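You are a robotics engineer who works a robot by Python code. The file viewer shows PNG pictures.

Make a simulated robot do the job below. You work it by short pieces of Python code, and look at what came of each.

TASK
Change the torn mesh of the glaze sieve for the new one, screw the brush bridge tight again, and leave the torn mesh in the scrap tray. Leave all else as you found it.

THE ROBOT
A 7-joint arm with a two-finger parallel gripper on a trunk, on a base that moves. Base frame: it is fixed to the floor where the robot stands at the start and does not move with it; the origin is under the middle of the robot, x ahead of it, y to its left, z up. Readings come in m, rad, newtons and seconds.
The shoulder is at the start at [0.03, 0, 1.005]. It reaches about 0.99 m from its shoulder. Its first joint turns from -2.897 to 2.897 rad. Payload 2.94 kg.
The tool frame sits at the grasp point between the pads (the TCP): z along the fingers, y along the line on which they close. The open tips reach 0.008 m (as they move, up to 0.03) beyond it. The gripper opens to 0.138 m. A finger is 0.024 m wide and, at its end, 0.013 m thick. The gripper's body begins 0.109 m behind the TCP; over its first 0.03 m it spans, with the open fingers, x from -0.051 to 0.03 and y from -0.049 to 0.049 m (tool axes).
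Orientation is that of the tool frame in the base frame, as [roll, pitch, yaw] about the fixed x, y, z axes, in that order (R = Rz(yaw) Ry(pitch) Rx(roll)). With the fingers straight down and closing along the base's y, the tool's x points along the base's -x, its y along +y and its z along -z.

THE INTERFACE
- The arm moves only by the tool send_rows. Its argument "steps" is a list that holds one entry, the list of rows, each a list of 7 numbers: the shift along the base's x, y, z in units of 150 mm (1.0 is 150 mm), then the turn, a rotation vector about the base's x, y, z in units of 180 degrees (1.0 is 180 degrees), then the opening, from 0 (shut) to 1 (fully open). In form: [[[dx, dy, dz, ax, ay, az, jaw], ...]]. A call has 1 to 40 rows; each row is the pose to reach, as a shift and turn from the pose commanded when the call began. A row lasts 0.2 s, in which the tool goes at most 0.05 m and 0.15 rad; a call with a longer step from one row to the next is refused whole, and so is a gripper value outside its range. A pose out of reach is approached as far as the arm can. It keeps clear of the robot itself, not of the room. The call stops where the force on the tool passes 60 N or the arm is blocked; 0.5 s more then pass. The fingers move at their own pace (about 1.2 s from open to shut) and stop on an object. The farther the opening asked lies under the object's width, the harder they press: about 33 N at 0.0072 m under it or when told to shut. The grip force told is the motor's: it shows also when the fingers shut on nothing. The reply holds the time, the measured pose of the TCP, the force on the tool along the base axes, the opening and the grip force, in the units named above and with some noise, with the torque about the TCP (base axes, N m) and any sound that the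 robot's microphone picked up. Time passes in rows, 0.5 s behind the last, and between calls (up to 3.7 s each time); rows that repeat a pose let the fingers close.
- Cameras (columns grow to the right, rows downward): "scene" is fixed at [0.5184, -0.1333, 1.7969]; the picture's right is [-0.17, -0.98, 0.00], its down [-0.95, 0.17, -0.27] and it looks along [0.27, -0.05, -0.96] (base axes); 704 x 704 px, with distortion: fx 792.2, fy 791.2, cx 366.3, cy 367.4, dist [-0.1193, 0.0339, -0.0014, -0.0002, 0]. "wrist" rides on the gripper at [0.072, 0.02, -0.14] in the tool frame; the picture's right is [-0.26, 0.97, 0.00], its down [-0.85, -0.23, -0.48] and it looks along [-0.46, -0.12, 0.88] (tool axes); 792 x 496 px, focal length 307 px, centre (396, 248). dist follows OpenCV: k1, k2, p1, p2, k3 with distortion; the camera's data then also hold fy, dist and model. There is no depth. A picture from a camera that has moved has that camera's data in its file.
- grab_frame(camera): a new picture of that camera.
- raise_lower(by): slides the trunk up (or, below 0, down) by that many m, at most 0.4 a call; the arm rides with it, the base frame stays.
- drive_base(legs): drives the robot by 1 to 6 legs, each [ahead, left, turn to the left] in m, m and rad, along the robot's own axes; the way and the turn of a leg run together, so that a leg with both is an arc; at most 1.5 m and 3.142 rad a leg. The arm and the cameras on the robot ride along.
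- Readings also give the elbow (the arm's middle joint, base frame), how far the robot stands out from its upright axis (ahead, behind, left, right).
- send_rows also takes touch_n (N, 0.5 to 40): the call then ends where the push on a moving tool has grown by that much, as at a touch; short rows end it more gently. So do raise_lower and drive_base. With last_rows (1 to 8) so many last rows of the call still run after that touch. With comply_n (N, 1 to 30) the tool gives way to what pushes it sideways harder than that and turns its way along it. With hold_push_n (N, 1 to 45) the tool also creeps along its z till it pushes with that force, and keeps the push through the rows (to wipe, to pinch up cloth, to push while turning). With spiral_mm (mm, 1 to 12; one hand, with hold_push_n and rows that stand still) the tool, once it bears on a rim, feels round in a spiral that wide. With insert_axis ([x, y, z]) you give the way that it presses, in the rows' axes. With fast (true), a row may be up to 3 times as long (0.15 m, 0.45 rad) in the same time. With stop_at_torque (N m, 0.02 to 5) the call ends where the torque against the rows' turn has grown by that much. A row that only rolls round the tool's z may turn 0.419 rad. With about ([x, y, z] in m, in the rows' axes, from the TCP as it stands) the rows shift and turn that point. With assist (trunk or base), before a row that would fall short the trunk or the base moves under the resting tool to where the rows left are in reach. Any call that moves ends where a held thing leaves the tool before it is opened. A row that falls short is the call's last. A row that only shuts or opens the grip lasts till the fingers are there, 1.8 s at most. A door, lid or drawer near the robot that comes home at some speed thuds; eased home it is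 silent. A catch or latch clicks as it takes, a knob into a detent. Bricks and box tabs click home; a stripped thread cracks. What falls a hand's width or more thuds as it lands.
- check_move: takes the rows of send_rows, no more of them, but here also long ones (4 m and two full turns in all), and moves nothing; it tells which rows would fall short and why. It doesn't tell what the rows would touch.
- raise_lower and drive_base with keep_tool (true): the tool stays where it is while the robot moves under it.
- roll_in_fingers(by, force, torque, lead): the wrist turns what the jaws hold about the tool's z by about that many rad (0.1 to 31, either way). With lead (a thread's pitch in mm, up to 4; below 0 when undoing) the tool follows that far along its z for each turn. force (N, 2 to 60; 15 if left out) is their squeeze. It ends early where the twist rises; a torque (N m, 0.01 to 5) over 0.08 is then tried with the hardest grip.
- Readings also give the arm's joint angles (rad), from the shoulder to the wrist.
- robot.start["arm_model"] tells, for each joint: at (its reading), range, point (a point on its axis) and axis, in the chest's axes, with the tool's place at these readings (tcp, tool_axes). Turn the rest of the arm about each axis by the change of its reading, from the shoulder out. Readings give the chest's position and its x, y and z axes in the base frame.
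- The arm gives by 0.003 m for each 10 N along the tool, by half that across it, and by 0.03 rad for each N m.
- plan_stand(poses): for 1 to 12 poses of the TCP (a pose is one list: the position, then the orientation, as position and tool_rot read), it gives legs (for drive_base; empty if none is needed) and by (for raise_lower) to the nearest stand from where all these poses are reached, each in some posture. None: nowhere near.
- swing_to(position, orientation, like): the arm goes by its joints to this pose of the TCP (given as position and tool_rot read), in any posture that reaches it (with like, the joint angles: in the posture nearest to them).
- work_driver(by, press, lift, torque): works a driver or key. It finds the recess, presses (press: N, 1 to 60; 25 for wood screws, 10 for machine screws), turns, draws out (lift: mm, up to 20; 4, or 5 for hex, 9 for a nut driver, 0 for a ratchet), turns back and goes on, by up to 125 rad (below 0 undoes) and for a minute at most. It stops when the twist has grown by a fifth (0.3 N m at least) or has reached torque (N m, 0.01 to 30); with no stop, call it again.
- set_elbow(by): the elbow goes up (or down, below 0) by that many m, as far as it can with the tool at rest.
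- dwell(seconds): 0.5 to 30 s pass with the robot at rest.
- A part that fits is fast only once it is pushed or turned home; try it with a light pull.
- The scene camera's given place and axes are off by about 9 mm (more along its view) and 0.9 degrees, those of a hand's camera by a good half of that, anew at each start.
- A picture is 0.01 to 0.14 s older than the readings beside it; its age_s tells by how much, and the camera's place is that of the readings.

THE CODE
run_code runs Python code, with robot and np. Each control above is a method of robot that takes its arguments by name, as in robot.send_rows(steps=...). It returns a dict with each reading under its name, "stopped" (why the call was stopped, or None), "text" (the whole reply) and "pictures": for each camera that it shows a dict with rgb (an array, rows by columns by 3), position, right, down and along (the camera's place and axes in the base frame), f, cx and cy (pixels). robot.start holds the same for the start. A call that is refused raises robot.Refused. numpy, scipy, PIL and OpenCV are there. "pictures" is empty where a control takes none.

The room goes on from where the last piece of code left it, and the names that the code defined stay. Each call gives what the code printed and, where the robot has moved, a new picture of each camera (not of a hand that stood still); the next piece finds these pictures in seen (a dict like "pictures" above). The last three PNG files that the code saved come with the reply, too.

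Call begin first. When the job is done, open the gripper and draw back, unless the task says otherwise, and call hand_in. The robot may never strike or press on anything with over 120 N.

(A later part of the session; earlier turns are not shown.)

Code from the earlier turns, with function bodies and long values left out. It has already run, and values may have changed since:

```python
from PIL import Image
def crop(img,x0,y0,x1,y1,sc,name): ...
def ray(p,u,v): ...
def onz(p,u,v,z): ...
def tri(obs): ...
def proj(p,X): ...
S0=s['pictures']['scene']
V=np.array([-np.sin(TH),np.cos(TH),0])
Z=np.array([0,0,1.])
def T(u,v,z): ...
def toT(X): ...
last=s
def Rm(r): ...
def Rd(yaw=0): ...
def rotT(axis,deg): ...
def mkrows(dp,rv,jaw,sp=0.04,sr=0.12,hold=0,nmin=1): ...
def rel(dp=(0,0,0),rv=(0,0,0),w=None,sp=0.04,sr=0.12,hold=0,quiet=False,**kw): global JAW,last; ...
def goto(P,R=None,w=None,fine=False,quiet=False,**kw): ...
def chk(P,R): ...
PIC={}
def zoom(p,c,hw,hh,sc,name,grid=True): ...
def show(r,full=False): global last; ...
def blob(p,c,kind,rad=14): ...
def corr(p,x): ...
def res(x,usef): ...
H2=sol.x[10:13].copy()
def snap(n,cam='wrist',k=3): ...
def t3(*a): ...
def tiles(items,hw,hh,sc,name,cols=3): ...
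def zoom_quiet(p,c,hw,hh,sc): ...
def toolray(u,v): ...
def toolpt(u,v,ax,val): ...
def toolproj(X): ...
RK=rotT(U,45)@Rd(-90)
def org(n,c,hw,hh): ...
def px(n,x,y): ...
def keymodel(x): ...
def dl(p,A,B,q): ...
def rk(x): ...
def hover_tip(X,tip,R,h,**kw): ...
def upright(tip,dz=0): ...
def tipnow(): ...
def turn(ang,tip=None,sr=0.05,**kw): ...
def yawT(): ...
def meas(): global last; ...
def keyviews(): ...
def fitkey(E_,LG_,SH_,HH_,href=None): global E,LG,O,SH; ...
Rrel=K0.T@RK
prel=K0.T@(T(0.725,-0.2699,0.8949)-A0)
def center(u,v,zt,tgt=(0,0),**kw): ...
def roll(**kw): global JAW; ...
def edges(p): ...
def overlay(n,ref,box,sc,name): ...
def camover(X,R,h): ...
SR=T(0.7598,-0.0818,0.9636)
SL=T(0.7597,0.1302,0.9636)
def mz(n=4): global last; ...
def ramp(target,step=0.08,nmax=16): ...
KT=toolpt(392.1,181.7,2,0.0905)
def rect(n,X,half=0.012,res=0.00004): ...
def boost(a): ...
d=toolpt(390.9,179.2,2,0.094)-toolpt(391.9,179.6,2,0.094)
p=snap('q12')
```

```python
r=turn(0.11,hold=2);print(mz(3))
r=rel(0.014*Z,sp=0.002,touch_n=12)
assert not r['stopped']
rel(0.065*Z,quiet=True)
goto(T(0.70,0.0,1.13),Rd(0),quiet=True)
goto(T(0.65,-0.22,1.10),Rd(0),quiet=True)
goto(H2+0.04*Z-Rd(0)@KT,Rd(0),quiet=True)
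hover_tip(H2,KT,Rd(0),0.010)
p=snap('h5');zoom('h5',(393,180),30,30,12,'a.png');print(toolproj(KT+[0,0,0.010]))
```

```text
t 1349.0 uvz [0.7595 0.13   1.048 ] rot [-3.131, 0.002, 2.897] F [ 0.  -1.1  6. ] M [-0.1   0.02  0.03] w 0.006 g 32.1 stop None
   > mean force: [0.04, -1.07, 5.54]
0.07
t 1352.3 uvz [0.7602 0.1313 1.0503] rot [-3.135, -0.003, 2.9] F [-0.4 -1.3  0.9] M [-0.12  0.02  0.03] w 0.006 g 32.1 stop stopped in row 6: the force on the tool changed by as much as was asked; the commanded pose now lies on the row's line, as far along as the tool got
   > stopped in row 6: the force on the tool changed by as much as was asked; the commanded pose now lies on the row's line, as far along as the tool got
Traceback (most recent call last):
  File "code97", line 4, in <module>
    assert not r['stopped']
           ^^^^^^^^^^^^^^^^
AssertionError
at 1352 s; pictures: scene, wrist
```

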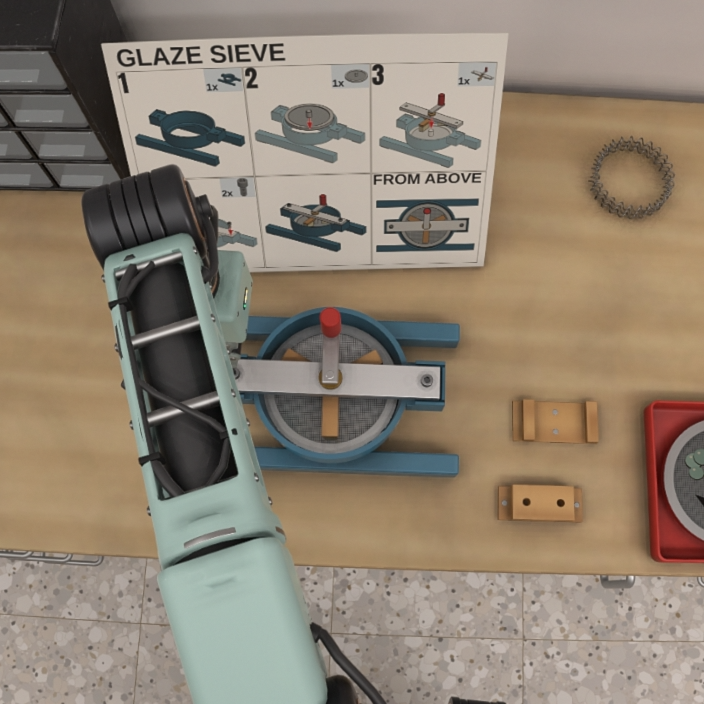

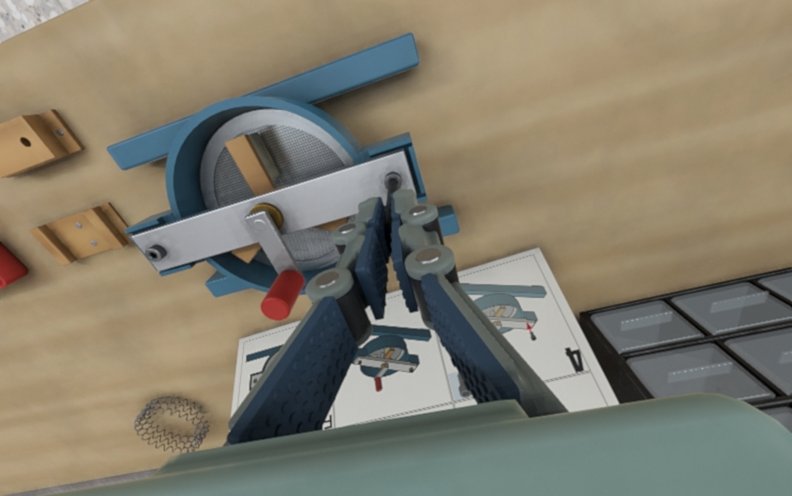

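```python
rel(-0.0008*V,hold=2)
r=turn(0.04,hold=2);print(mz(4),toT(last['force']))
r=rel(0.012*Z,sp=0.001,touch_n=10);print(tipnow())
p=snap('q13');zoom('q13',(393,180),25,25,14,'a.png')
```

```text
t 1352.9 uvz [0.7601 0.1313 1.0503] rot [-3.133, -0.001, 2.9] F [ 0.5 -1.2  2.1] M [-0.08 -0.02  0.04] w 0.006 g 32.5 stop None
   > mean force: [0.21, -1.86, 2.43]
t 1353.6 uvz [0.76   0.1302 1.0505] rot [-3.137, -0.003, 2.937] F [ 0.2 -1.4 -0.7] M [-0.08 -0.05  0.02] w 0.006 g 32.4 stop None
   > mean force: [-0.28, -1.45, 0.65]
0.02 [-0.4609 -0.7124 -1.1   ]
t 1358.4 uvz [0.7591 0.1327 1.0622] rot [-3.138, -0.003, 2.937] F [-0.1 -0.  -0.3] M [ 0.    0.03 -0.01] w 0.006 g 31.8 stop None
[0.7591 0.132  0.9717]
a.png origin 368 155 scale 14
at 1358 s; pictures: scene, wrist, a.png
```

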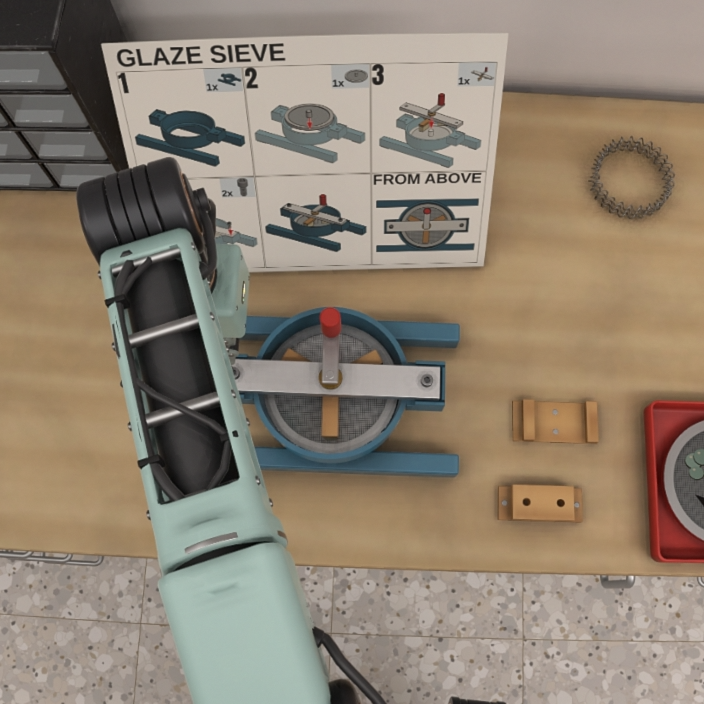

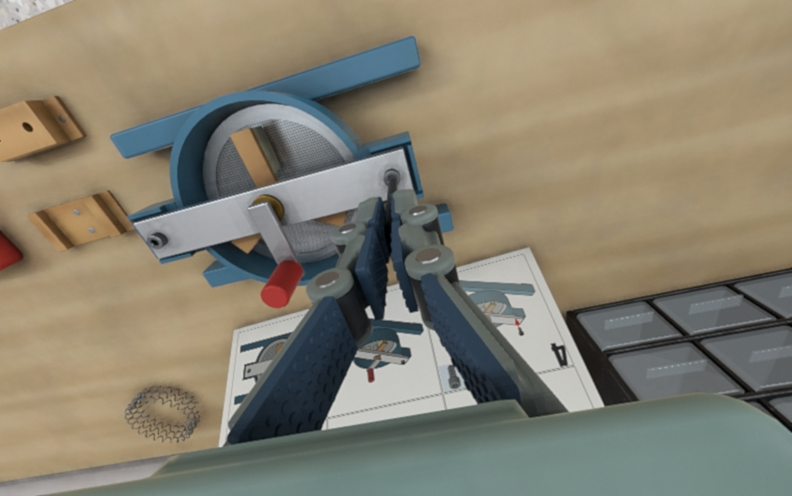

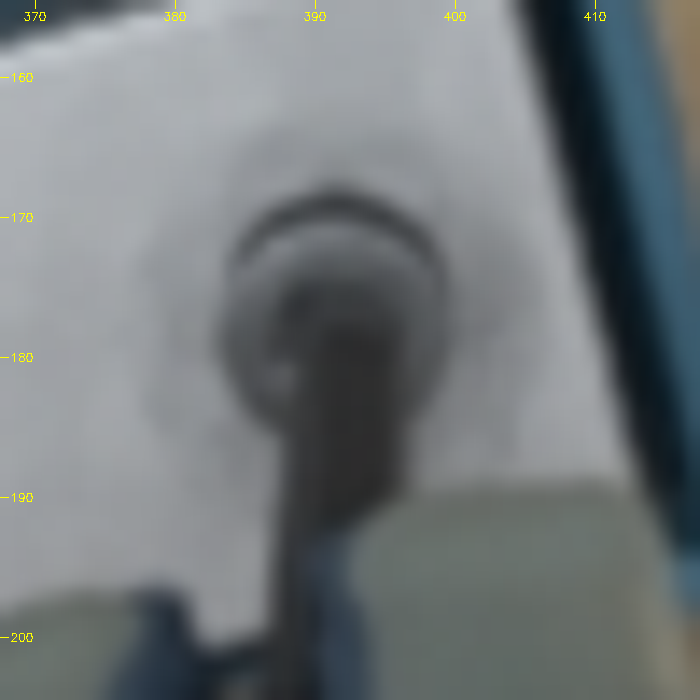

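```python
rel(0.065*Z,quiet=True)
goto(T(0.70,0.0,1.13),Rd(0),quiet=True)
goto(T(0.65,-0.22,1.10),Rd(0),quiet=True)
goto(H2+0.04*Z-Rd(0)@KT,Rd(0),quiet=True)
hover_tip(H2,KT,Rd(0),0.010)
p=snap('h5');zoom('h5',(393,180),30,30,12,'a.png');print(toolproj(KT+[0,0,0.010]))
```

```text
t 1364.8 uvz [ 0.6398 -0.2455  0.9819] rot [-3.137, 0.002, 2.931] F [-0.6  0.8 -0.3] M [-0.    0.01 -0.02] w 0.006 g 32.0 stop None
a.png origin 363 150 scale 12
[392.2977 178.0224]
at 1365 s; pictures: scene, wrist, a.png
```

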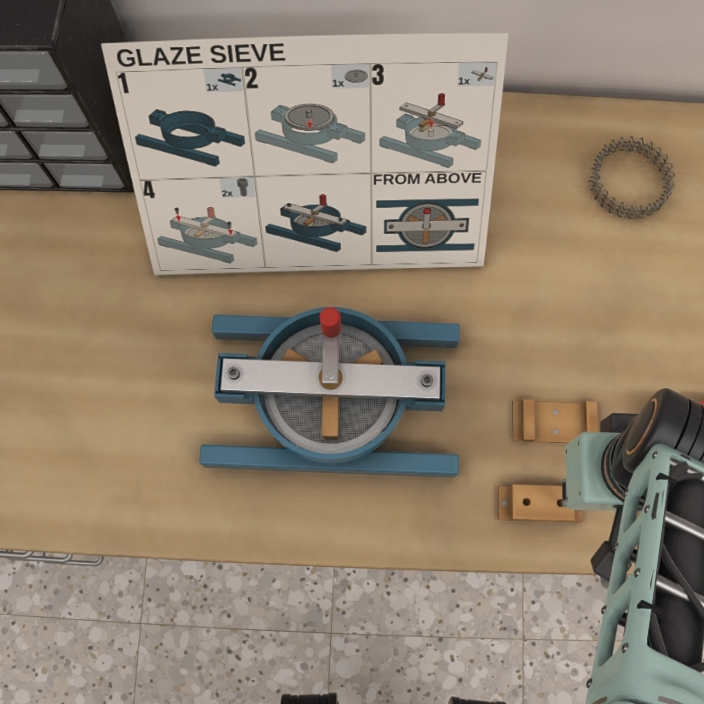

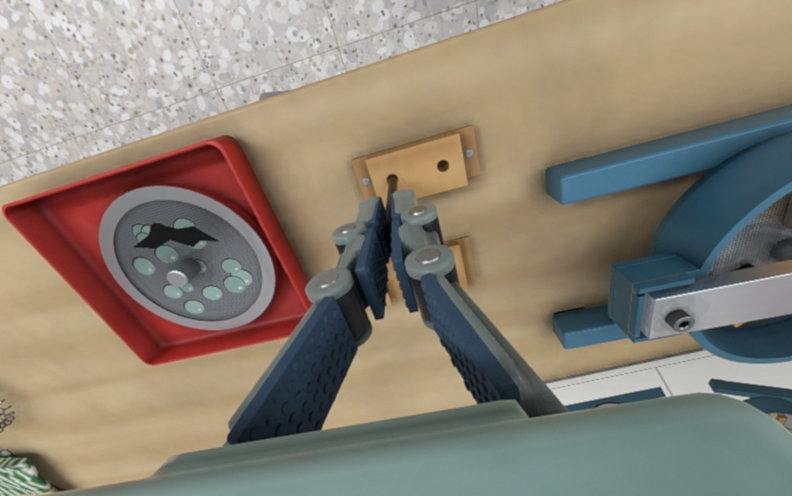

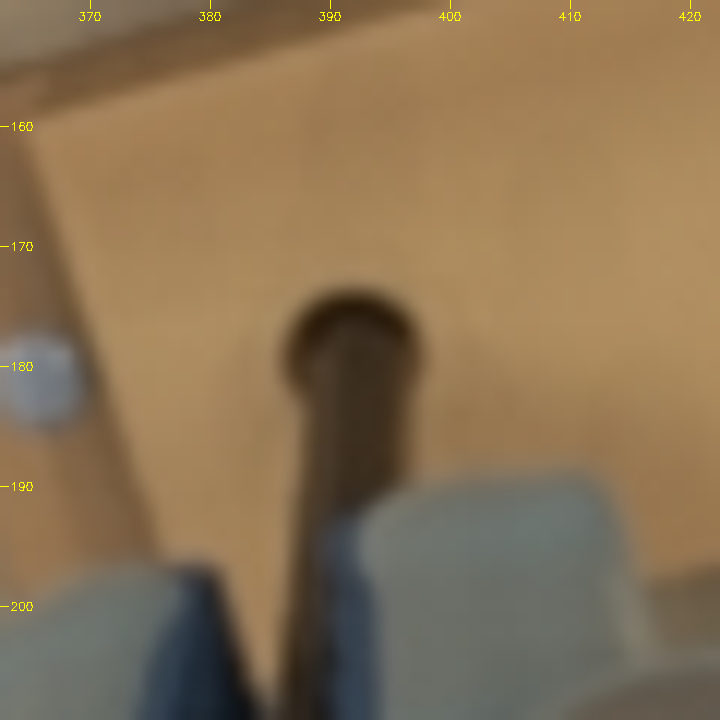

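```python
d=toolpt(391.9,179.2,2,0.1005)-toolpt(392.4,177.2,2,0.1005);print(d)
rel(Rm(last)@d,hold=1,quiet=True)
r=rel(-0.031*Z,sp=0.002,touch_n=3);print(tipnow())
assert tipnow()[2]<0.871
rel(w=0.012,hold=2,quiet=True)
rel(w=0.022,hold=2,quiet=True)
rel(w=0.04,hold=2,quiet=True)
rel(0.055*Z,sp=0.015,quiet=True)
keyviews()
```

```text
[-0.0014 -0.0008  0.    ]
t 1369.0 uvz [ 0.6401 -0.2463  0.9539] rot [-3.137, 0.002, 2.931] F [0.2 0.6 0.3] M [0.03 0.03 0.04] w 0.006 g 32.0 stop stopped in row 16: the force on the tool changed by as much as was asked; the commanded pose now lies on the row's line, as far along as the tool got
   > stopped in row 16: the force on the tool changed by as much as was asked; the commanded pose now lies on the row's line, as far along as the tool got
[ 0.6406 -0.247   0.8634]
at 1378 s; pictures: scene, wrist, _z.png, a.png
```

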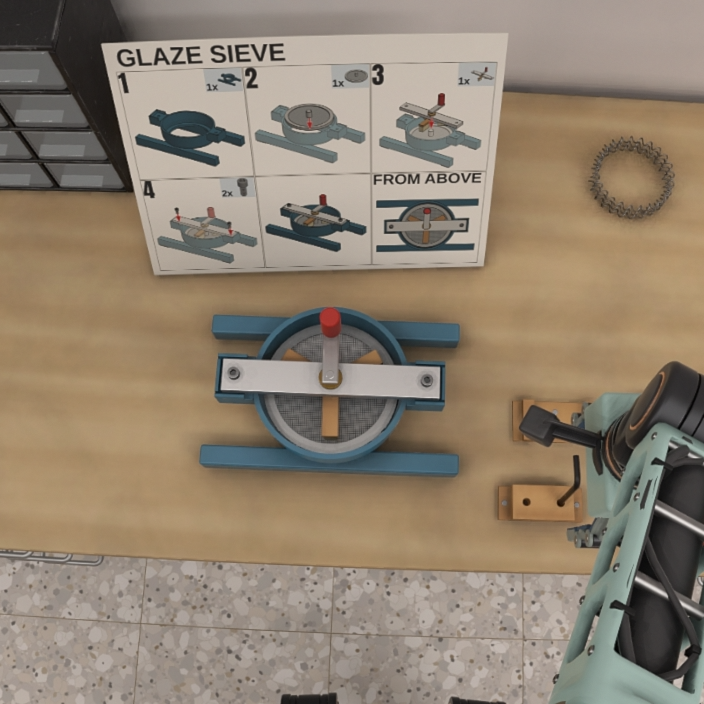

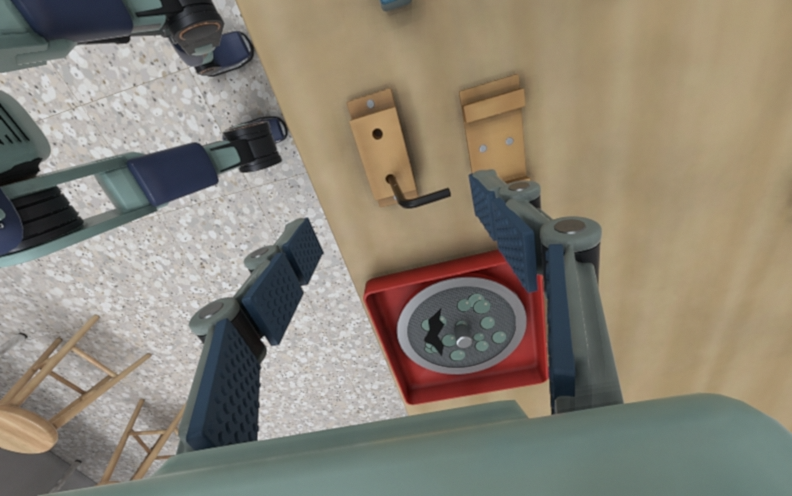

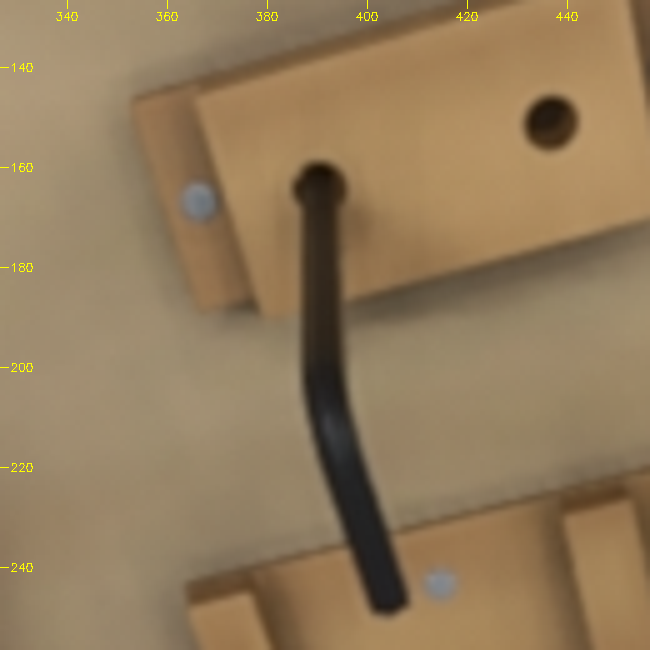

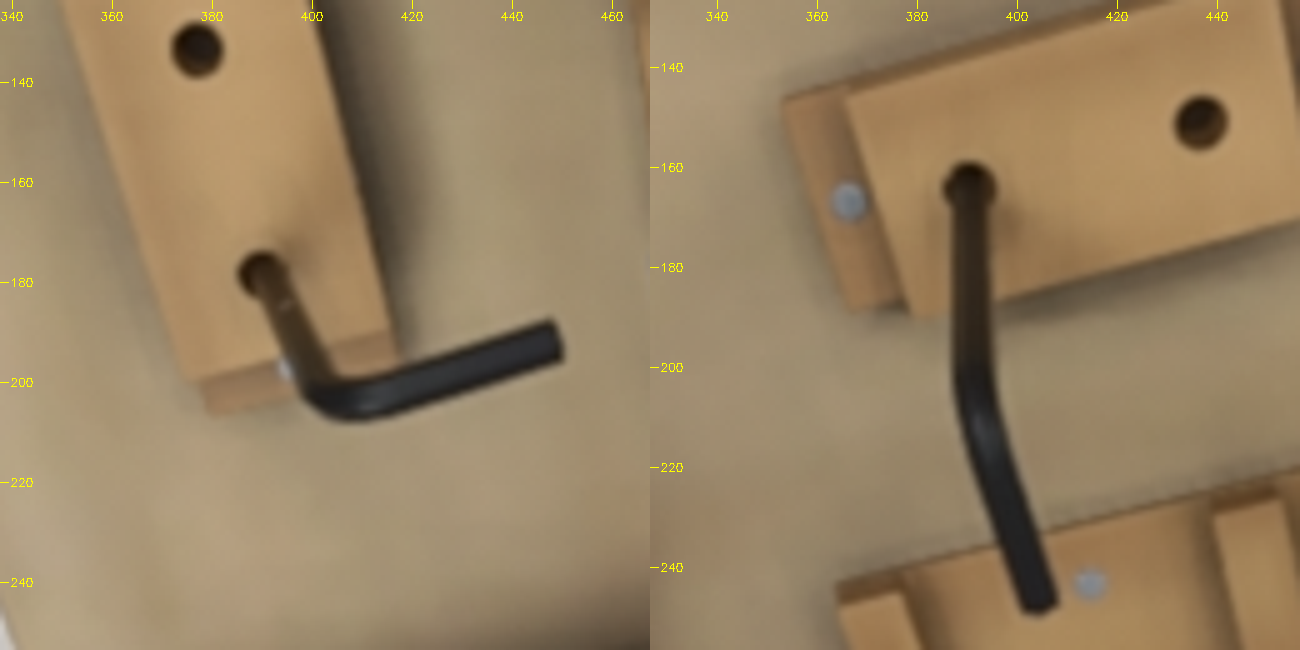

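```python
A,C,Ee,RKEY=fitkey({'g5':(558,339),'g6':(1040,607)},{'g5':[(273,288),(313,377)],'g6':[(970,210),(973,360)]},{'g5':[(420,386),(520,352)],'g6':[(1005,500),(1031,582)]},{'g5':(197,51),'g6':(1201,122)})
RG2=RKEY@Rrel;PG2=A+RKEY@prel;print(toT(PG2))
goto(PG2+0.045*V+0.07*Z,RG2,w=0.035,quiet=True)
goto(PG2+0.04*V,RG2,fine=True)
r=goto(PG2,RG2,sp=0.004,touch_n=2.5)
assert not r['stopped']
snap('g30')
rel(w=0.02,hold=1,quiet=True)
rel(w=0.010,hold=2,quiet=True)
rel(w=0.002,hold=4)
r=rel(0.025*RKEY[:,2],sp=0.004,touch_n=6)
assert not r['stopped'] and r['width']>0.005
rel(0.07*Z,quiet=True)
goto(T(0.725,-0.2695,0.98),RK,quiet=True)
goto(T(0.725,-0.2695,0.905),RK,fine=True,sp=0.02)
p=snap('g31');overlay('g31','g12',(290,120,510,310),5,'a.png')
```

```text
g5 [0.0019 0.0007 0.    ]
g6 [ 0.001  -0.0009  0.    ]
[ 0.6386 -0.2462  0.8672] [0.6099 7.9867 1.0075] [ 0.6512 -0.2471  0.9569] [ 0.6839 -0.2465  0.9523] [ 0.7  0.6  0.4 -0.8 -0.2 -0.   0.1  0.1 -0.4 -0.7  0.3  0.7]
[ 0.6482 -0.229   0.9377]
t 1380.7 uvz [ 0.649  -0.1889  0.9391] rot [-2.941, 0.757, 1.511] F [ 0.1 -0.5  0. ] M [0. 0. 0.] w 0.0344 g 0.0 stop None
t 1383.4 uvz [ 0.6484 -0.2287  0.9382] rot [-2.951, 0.769, 1.515] F [ 0.8 -0.5  0.1] M [ 0.01  0.   -0.02] w 0.0344 g 0.0 stop None
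t 1386.7 uvz [ 0.6485 -0.2288  0.9382] rot [-2.951, 0.769, 1.515] F [-0.5 -0.5 -0.3] M [ 0.02  0.   -0.02] w 0.0074 g 32.8 stop None
   > mean force: [0.15, 0.28, 0.0]
t 1388.5 uvz [ 0.6521 -0.2288  0.9635] rot [-2.953, 0.766, 1.514] F [-0.1 -0.3 -0.2] M [ 0.   -0.01  0.04] w 0.0074 g 32.7 stop None
t 1394.3 uvz [ 0.7253 -0.2693  0.9039] rot [-3.135, -0.781, 1.353] F [0.5 1.1 0.7] M [0.   0.   0.01] w 0.0074 g 33.4 stop None
at 1394 s; pictures: scene, wrist, a.png
```

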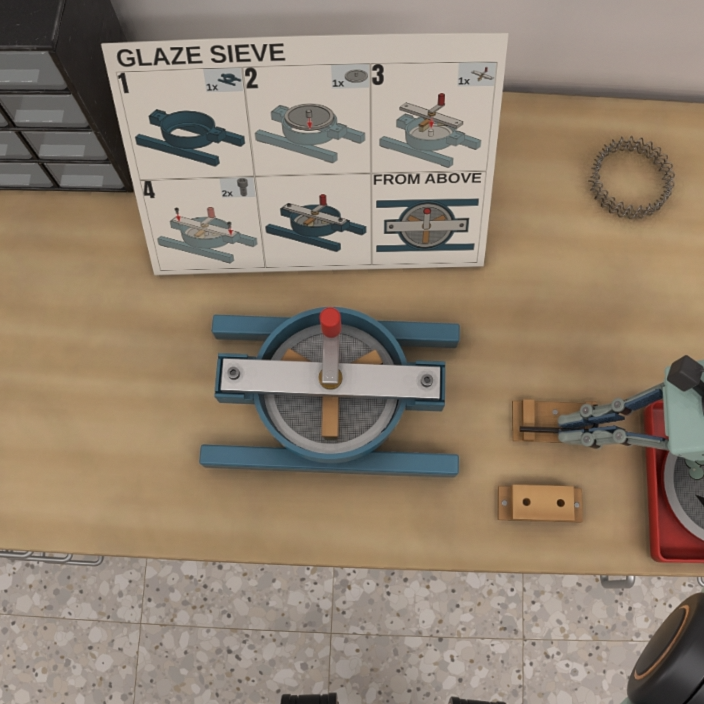

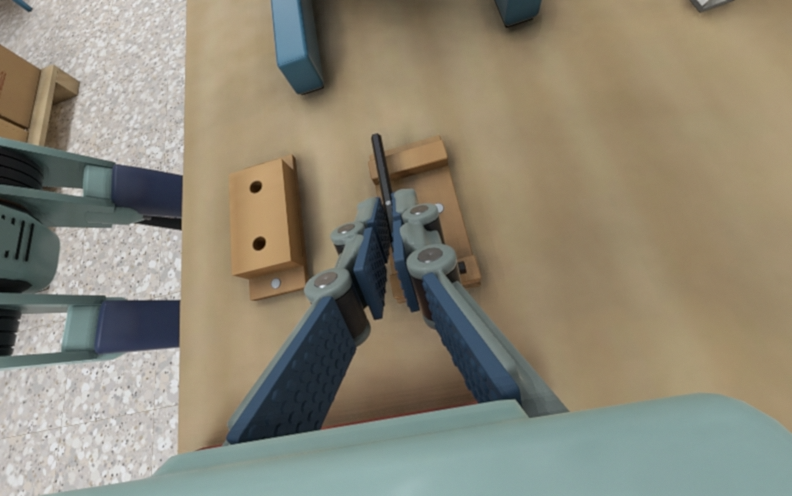

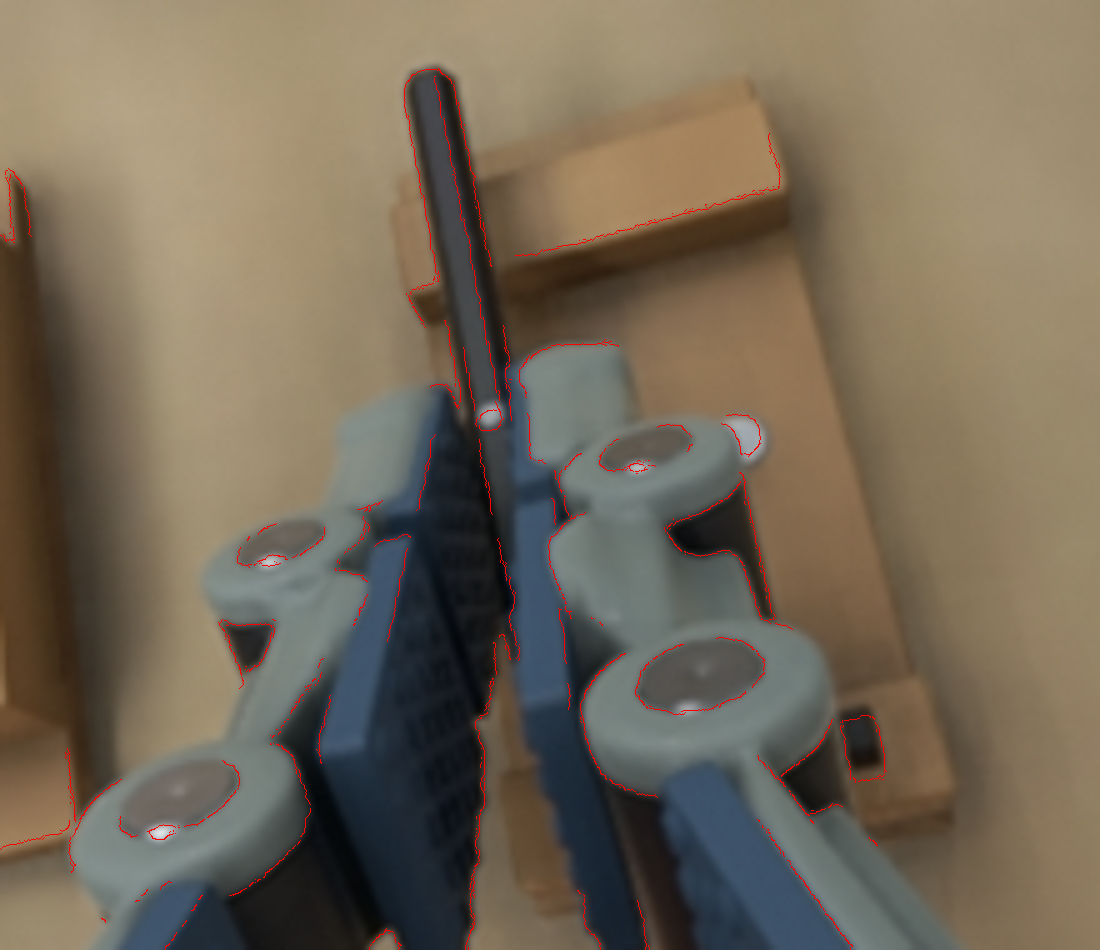

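```python
r=rel(-0.014*Z,sp=0.001,touch_n=2.5)
rel(w=0.012,hold=2,quiet=True)
rel(w=0.024,hold=2,quiet=True)
rel(0.03*Z,sp=0.01,quiet=True)
rel(0.10*Z,quiet=True)
goto(T(0.68,-0.30,1.08),Rd(0),w=0.138,hold=3,quiet=True);snap('z0')
goto(T(0.66,0.024,1.09),rotT(V,-15)@Rd(0),hold=3,quiet=True);snap('z1')
goto(T(0.50,-0.10,1.20),Rd(0),hold=3);snap('z2')
p=snap('z3','scene')
Image.fromarray(np.vstack([PIC['z0']['rgb'],PIC['z1']['rgb']])).save('a.png')
PIC['S0']=S0
overlay('z3','S0',(170,280,704,580),2.5,'b.png')
tiles([('z1',SR),('z1',SL)],25,25,12,'c.png',2)
```

```text
t 1397.3 uvz [ 0.7247 -0.2694  0.8962] rot [-3.137, -0.782, 1.356] F [0.2 0.1 0.6] M [ 0.01  0.02 -0.01] w 0.0074 g 33.1 stop stopped in row 13: the force on the tool changed by as much as was asked; the commanded pose now lies on the row's line, as far along as the tool got
   > stopped in row 13: the force on the tool changed by as much as was asked; the commanded pose now lies on the row's line, as far along as the tool got
t 1410.8 uvz [ 0.5017 -0.1001  1.1999] rot [3.136, 0.002, 2.927] F [-0.2  0.1 -0.1] M [ 0.03 -0.   -0.02] w 0.1376 g 0.1 stop None
   > mean force: [-0.32, 0.26, 0.14]
at 1411 s; pictures: scene, wrist, b.png, _z.png, c.png
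```

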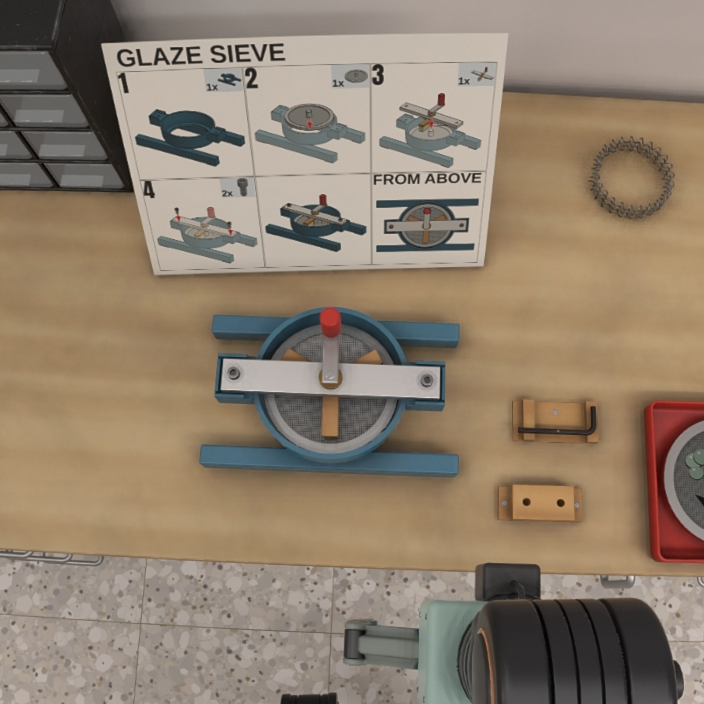

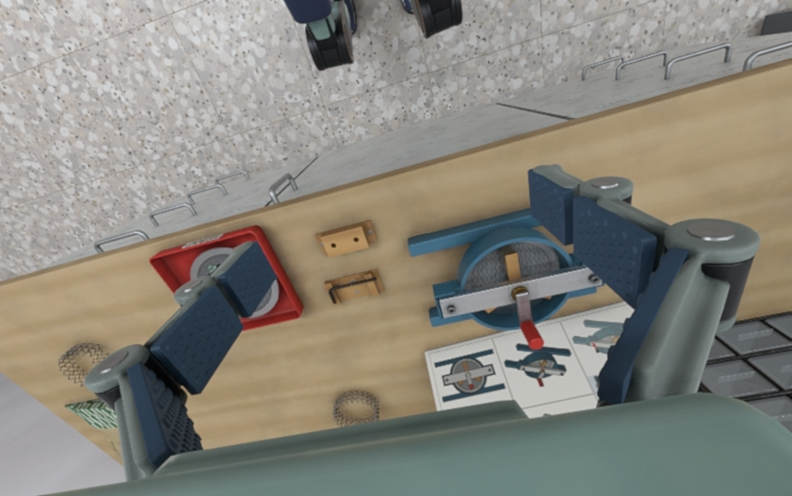

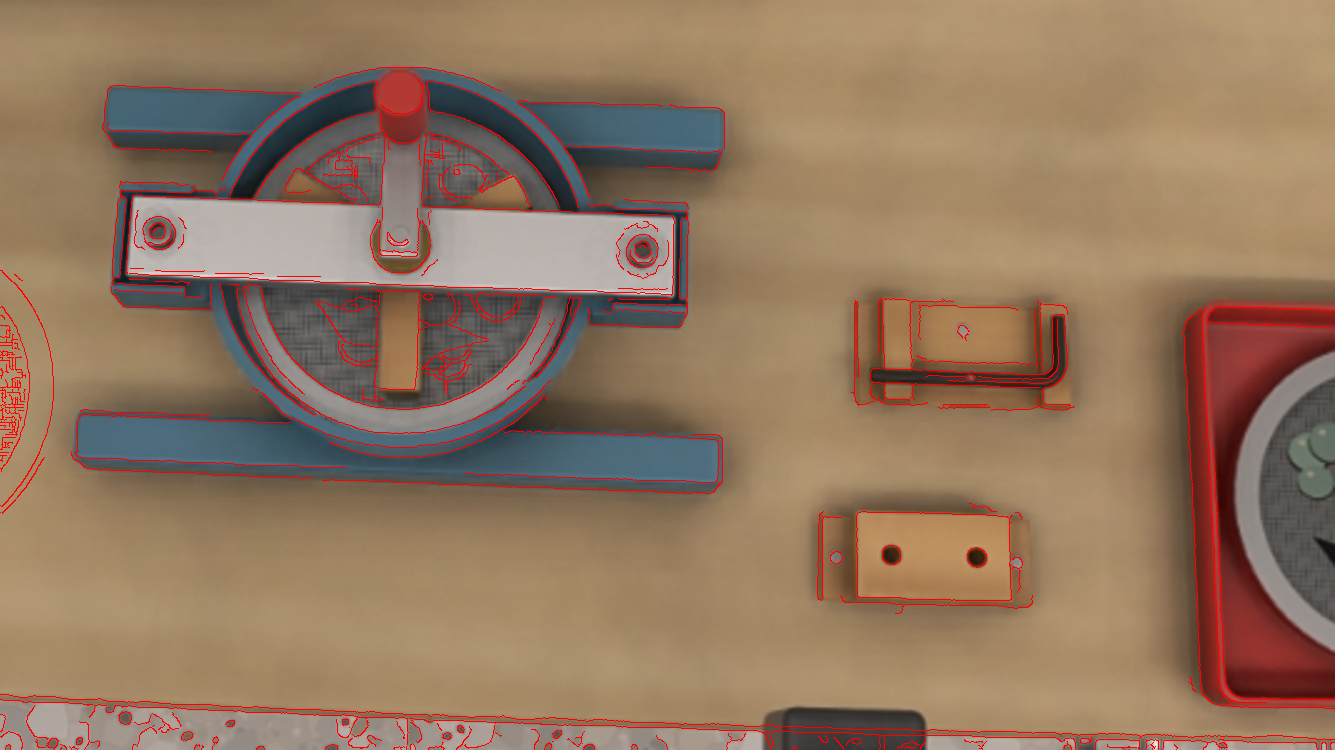

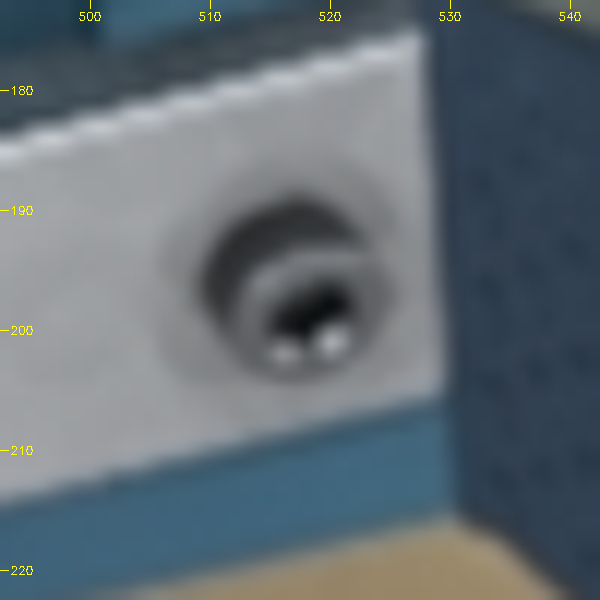

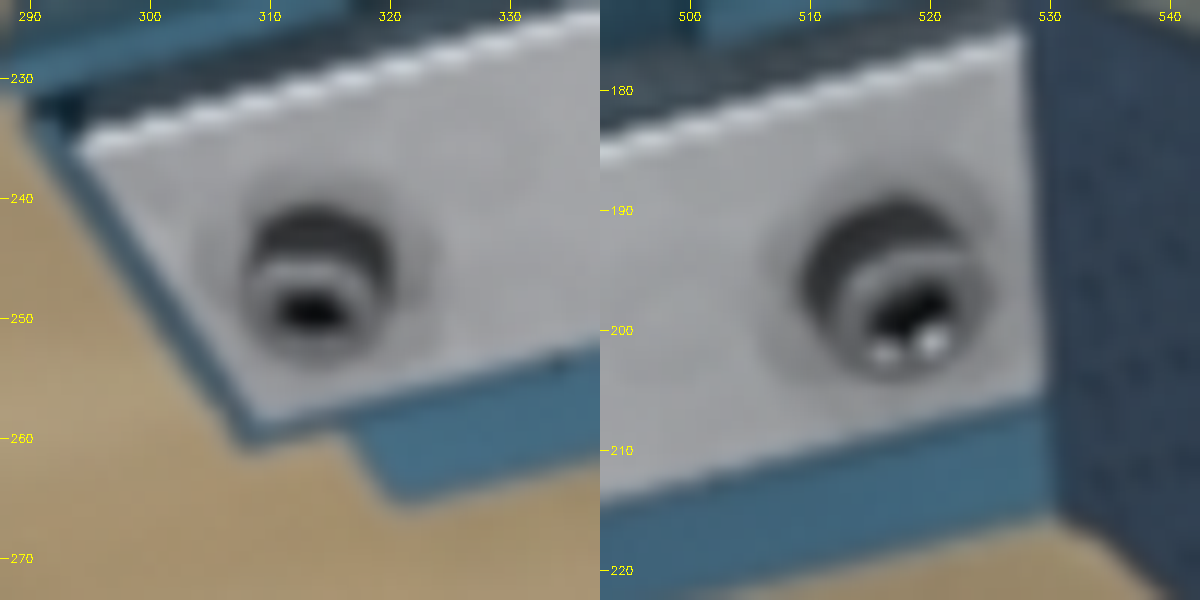

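Request:
hand_in()

```text
Handed in.
```

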